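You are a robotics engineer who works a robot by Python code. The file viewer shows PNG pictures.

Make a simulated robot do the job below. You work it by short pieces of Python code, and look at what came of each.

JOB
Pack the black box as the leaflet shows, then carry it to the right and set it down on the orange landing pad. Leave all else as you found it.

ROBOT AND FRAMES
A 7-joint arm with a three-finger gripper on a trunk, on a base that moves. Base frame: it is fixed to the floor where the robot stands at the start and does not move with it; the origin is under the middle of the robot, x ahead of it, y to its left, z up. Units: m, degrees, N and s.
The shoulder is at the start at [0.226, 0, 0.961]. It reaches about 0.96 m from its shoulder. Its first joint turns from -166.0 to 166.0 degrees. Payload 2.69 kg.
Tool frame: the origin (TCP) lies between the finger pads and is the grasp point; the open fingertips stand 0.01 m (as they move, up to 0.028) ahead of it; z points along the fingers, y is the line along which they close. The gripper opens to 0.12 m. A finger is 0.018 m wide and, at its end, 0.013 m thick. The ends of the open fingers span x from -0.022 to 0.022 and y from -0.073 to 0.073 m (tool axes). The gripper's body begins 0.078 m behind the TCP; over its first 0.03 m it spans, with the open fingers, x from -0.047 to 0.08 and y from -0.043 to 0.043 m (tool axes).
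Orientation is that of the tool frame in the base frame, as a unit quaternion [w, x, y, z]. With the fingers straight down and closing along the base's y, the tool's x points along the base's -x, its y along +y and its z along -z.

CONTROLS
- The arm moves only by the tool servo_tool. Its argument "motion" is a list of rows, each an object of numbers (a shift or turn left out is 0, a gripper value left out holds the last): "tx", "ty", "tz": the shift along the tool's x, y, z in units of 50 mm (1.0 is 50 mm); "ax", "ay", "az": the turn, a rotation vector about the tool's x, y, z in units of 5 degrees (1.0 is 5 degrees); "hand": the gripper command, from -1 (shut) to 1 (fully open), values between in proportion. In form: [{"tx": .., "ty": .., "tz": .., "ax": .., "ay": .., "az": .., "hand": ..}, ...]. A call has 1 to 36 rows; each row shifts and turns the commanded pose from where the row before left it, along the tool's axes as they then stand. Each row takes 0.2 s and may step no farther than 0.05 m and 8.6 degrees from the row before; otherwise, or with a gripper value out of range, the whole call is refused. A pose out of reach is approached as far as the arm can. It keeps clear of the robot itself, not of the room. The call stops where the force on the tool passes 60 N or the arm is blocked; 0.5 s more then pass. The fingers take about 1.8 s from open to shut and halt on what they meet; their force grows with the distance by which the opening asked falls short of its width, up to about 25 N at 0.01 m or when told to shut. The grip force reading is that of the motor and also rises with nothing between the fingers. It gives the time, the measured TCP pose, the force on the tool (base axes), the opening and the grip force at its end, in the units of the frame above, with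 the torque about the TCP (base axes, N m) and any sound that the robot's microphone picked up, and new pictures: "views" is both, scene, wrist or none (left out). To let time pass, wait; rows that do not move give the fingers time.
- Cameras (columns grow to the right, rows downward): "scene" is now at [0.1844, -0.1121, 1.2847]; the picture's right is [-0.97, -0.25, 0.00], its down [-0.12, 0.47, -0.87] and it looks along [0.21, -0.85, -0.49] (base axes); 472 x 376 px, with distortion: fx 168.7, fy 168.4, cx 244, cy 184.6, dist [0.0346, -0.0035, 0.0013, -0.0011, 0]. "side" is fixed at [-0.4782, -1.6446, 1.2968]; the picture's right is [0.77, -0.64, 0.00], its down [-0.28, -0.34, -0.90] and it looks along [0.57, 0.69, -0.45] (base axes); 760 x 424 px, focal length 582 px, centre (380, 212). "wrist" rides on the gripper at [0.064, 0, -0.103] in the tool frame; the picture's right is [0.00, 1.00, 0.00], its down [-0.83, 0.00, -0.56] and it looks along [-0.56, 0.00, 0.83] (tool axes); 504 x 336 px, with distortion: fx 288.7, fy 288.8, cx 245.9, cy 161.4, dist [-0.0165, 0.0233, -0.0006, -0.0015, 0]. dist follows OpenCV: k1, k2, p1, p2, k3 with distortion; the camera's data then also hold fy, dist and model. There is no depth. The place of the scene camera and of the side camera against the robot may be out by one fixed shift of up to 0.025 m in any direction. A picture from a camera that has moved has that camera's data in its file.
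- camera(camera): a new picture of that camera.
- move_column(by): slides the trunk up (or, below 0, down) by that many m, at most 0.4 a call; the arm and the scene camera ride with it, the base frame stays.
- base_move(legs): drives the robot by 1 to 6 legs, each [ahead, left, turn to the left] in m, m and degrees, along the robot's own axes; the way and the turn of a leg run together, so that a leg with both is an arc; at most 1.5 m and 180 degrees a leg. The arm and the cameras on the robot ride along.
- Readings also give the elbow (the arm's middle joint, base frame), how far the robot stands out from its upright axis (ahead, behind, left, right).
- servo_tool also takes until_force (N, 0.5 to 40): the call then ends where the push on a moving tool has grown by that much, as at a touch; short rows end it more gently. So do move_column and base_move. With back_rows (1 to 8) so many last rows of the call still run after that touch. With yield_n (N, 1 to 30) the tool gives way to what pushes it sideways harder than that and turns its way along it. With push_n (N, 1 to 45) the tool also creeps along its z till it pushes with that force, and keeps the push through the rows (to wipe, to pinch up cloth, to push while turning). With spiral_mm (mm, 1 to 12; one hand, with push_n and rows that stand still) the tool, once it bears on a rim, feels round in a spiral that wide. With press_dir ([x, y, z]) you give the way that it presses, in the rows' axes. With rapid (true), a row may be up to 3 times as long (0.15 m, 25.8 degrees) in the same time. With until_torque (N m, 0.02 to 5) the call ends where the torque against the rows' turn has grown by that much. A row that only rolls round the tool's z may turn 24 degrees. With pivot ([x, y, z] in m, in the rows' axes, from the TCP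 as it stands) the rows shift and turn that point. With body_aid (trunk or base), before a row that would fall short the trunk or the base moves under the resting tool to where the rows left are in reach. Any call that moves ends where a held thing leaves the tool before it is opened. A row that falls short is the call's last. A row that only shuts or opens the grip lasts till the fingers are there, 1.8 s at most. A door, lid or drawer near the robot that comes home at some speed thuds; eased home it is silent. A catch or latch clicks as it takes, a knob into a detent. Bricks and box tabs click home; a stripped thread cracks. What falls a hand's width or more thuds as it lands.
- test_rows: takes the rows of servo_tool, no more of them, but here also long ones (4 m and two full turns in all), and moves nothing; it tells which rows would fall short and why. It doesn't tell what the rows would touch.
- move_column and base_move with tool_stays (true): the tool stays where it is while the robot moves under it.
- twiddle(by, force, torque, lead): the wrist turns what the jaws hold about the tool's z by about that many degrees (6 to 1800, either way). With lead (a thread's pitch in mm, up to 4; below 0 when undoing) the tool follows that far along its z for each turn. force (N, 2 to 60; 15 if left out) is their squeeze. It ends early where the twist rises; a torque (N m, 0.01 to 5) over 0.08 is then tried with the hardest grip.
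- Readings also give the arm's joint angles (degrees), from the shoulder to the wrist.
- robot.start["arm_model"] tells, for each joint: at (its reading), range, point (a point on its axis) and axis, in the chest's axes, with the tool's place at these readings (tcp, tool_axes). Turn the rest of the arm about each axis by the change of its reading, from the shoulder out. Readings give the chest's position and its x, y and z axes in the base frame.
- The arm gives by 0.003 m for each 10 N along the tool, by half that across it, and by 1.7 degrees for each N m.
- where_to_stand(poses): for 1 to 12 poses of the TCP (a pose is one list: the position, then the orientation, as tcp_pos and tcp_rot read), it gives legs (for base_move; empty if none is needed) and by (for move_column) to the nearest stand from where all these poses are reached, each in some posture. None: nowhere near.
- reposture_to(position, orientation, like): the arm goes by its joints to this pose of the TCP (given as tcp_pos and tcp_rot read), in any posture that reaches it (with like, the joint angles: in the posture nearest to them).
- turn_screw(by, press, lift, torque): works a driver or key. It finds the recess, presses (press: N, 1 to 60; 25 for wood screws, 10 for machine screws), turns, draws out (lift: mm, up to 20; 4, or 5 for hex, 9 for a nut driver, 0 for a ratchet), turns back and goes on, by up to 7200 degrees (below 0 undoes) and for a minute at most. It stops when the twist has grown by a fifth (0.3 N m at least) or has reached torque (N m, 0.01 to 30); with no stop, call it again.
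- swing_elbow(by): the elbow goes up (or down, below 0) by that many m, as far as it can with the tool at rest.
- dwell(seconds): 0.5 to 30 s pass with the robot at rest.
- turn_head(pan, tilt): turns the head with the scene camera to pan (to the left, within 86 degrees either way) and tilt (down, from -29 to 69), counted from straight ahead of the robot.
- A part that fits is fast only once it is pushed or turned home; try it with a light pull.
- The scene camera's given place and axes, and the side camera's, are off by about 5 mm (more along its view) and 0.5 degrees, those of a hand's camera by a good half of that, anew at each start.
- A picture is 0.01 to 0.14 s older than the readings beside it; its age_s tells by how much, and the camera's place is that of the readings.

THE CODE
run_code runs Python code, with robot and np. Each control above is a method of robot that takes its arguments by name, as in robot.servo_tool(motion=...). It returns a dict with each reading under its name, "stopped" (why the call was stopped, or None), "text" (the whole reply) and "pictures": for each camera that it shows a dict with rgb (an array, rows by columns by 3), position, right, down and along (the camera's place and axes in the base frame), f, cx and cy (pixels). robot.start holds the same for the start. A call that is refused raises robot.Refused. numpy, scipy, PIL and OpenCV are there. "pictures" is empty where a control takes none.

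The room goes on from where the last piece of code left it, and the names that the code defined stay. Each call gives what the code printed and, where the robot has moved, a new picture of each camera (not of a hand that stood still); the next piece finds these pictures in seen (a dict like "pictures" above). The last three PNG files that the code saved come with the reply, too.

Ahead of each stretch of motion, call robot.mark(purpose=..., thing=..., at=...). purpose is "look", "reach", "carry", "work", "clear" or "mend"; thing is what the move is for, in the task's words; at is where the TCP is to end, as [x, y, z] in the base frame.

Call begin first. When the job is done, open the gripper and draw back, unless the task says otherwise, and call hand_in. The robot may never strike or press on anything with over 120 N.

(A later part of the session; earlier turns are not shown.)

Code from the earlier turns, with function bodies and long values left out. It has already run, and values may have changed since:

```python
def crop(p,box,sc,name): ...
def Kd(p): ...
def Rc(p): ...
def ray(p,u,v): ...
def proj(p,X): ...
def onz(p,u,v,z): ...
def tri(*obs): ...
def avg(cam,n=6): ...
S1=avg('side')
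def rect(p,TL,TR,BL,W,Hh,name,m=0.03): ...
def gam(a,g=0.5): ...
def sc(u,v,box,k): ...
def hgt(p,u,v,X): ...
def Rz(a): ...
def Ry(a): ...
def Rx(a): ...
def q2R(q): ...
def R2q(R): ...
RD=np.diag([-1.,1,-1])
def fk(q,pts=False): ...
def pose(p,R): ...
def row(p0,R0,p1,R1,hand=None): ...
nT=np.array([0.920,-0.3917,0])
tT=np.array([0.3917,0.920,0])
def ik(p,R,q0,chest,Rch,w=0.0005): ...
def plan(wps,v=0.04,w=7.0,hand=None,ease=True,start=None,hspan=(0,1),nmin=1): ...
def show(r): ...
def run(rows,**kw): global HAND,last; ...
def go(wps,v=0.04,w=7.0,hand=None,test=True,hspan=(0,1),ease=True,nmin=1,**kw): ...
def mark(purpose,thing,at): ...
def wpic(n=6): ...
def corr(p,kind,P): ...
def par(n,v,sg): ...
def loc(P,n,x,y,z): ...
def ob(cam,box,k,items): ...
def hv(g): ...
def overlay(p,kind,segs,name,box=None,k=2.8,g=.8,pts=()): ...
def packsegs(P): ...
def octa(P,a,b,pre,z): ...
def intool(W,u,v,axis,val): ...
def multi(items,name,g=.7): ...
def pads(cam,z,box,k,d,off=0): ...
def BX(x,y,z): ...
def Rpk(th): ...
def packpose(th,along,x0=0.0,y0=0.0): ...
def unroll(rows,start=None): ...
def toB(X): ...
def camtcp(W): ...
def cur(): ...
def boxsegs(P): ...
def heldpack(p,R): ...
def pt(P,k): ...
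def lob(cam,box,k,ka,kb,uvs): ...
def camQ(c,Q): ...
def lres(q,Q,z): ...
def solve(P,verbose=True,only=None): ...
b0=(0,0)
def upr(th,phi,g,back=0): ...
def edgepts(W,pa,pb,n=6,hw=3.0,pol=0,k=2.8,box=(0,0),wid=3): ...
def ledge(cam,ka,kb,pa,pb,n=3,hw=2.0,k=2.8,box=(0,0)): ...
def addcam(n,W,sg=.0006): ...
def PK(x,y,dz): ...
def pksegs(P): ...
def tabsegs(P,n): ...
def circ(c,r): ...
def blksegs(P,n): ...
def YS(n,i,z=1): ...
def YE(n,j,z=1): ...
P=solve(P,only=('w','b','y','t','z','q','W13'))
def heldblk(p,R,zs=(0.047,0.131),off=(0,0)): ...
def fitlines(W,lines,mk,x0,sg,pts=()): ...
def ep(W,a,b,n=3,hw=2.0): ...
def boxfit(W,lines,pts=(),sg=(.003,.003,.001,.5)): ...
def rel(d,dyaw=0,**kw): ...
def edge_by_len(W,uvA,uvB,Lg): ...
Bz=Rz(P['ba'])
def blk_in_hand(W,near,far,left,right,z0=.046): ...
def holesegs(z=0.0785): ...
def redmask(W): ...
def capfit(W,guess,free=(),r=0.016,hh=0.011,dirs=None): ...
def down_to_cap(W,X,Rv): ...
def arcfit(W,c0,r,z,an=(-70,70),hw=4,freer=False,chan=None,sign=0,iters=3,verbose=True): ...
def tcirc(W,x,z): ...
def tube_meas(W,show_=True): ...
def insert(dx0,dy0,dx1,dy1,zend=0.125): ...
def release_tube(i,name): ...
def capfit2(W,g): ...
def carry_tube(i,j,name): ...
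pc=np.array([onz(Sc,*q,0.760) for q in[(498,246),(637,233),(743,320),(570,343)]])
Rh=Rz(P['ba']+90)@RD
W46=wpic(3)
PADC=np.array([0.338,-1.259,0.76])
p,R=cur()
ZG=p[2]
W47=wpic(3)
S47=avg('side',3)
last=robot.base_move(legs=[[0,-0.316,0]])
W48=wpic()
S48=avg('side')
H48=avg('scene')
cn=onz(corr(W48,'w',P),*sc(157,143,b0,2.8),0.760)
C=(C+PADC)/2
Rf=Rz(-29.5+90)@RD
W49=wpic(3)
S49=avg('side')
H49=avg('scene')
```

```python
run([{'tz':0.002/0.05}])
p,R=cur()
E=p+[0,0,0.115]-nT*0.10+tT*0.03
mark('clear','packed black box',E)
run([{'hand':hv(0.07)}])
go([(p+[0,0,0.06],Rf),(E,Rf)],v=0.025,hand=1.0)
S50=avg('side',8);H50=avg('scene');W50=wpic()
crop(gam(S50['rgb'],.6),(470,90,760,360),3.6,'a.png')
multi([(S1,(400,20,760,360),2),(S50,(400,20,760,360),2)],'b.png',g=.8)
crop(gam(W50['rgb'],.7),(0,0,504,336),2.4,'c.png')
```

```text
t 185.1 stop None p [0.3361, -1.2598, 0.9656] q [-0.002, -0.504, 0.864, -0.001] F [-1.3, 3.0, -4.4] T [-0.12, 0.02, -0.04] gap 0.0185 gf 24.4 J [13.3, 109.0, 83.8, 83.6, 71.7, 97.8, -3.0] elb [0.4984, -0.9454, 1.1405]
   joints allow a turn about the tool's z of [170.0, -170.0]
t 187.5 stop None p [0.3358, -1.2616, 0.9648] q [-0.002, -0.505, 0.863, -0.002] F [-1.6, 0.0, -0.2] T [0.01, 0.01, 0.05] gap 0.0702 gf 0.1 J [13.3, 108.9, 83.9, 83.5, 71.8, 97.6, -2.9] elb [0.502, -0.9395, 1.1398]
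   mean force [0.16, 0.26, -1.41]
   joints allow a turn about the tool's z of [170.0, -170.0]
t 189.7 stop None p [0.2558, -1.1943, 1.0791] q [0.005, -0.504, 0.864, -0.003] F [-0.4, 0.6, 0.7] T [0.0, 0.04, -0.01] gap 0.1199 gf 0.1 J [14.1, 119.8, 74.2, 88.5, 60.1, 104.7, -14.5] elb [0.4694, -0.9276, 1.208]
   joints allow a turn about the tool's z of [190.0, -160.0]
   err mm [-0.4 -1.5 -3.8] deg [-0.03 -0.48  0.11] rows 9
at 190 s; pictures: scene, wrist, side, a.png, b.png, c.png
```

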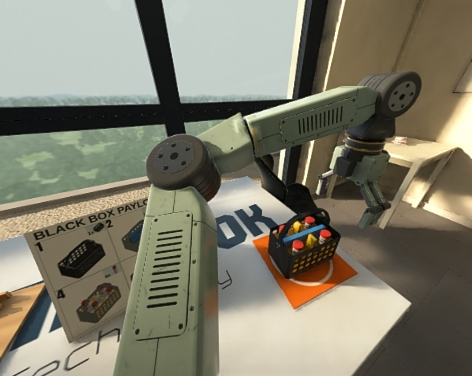

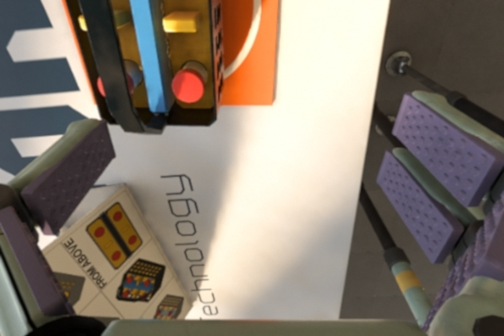

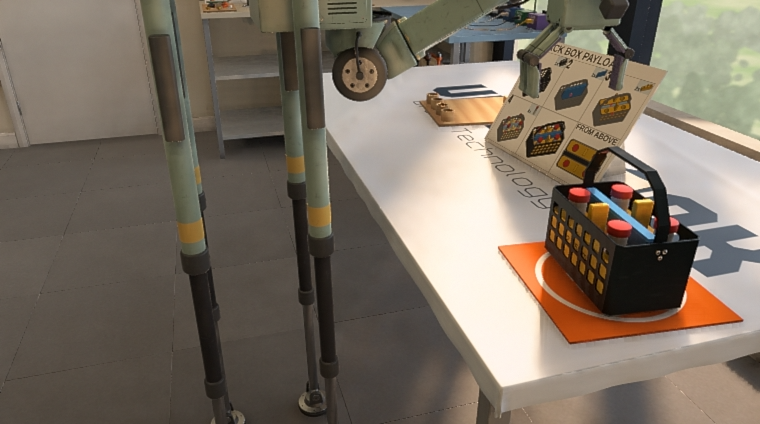

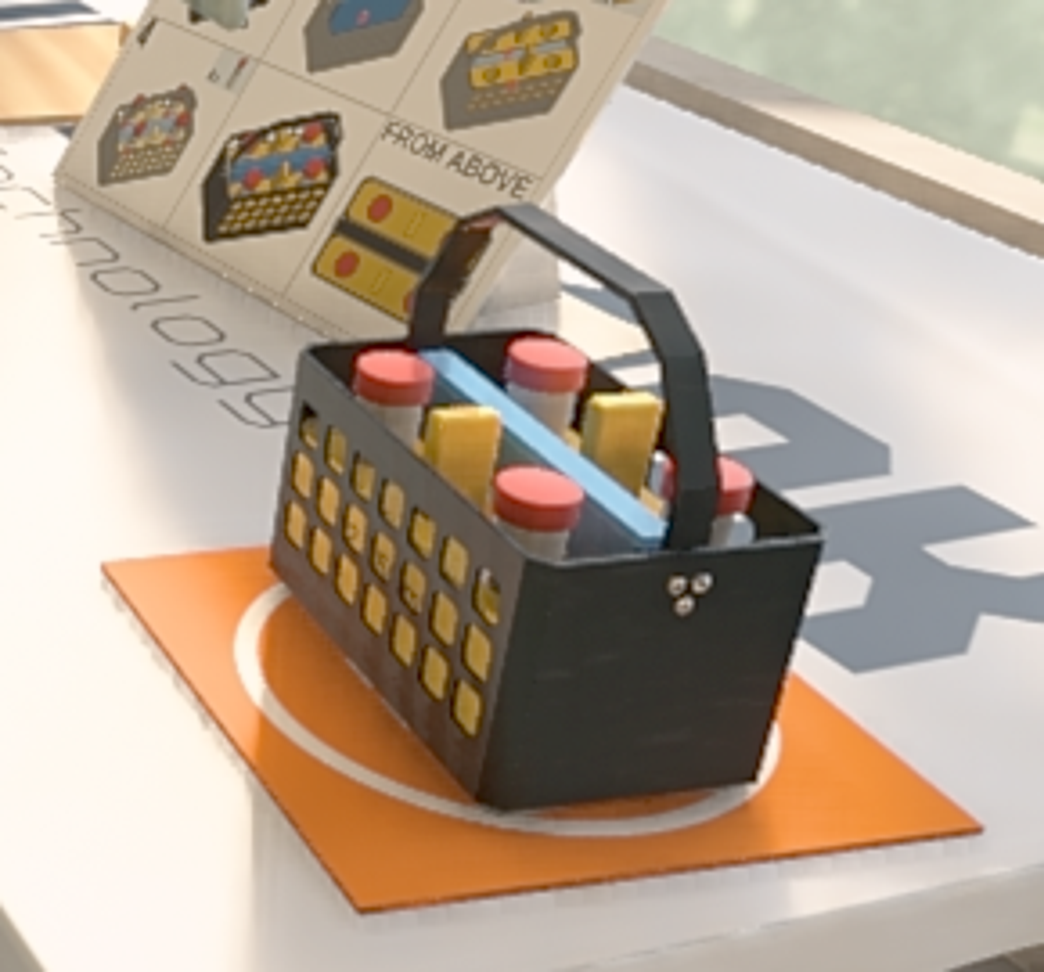

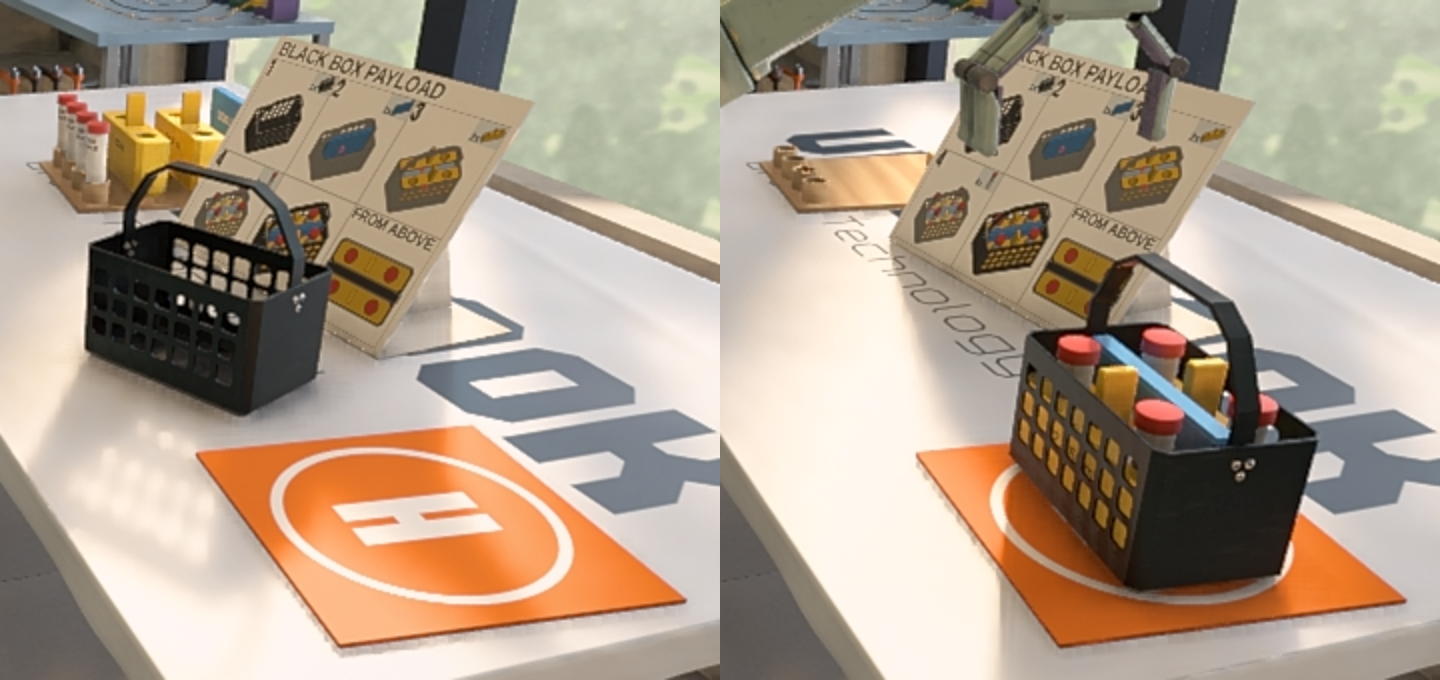

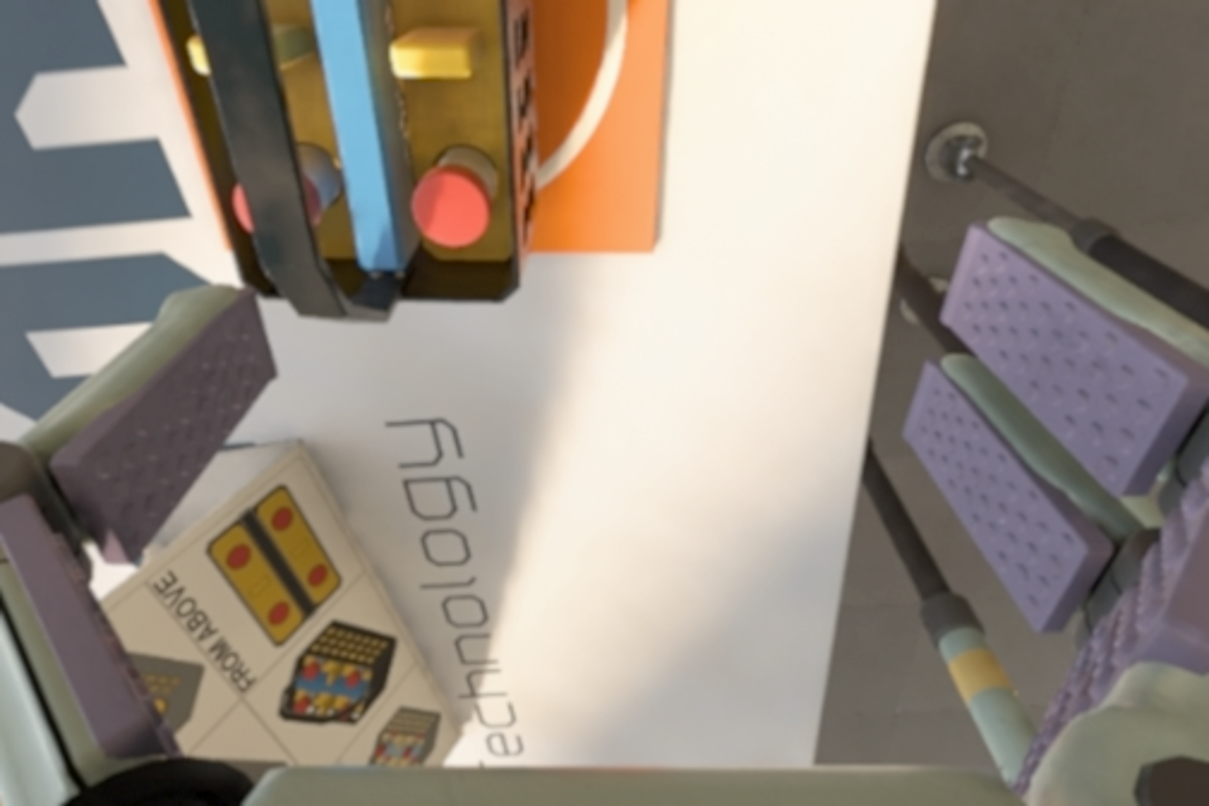

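Request:
hand_in()

```text
Handed in.
```

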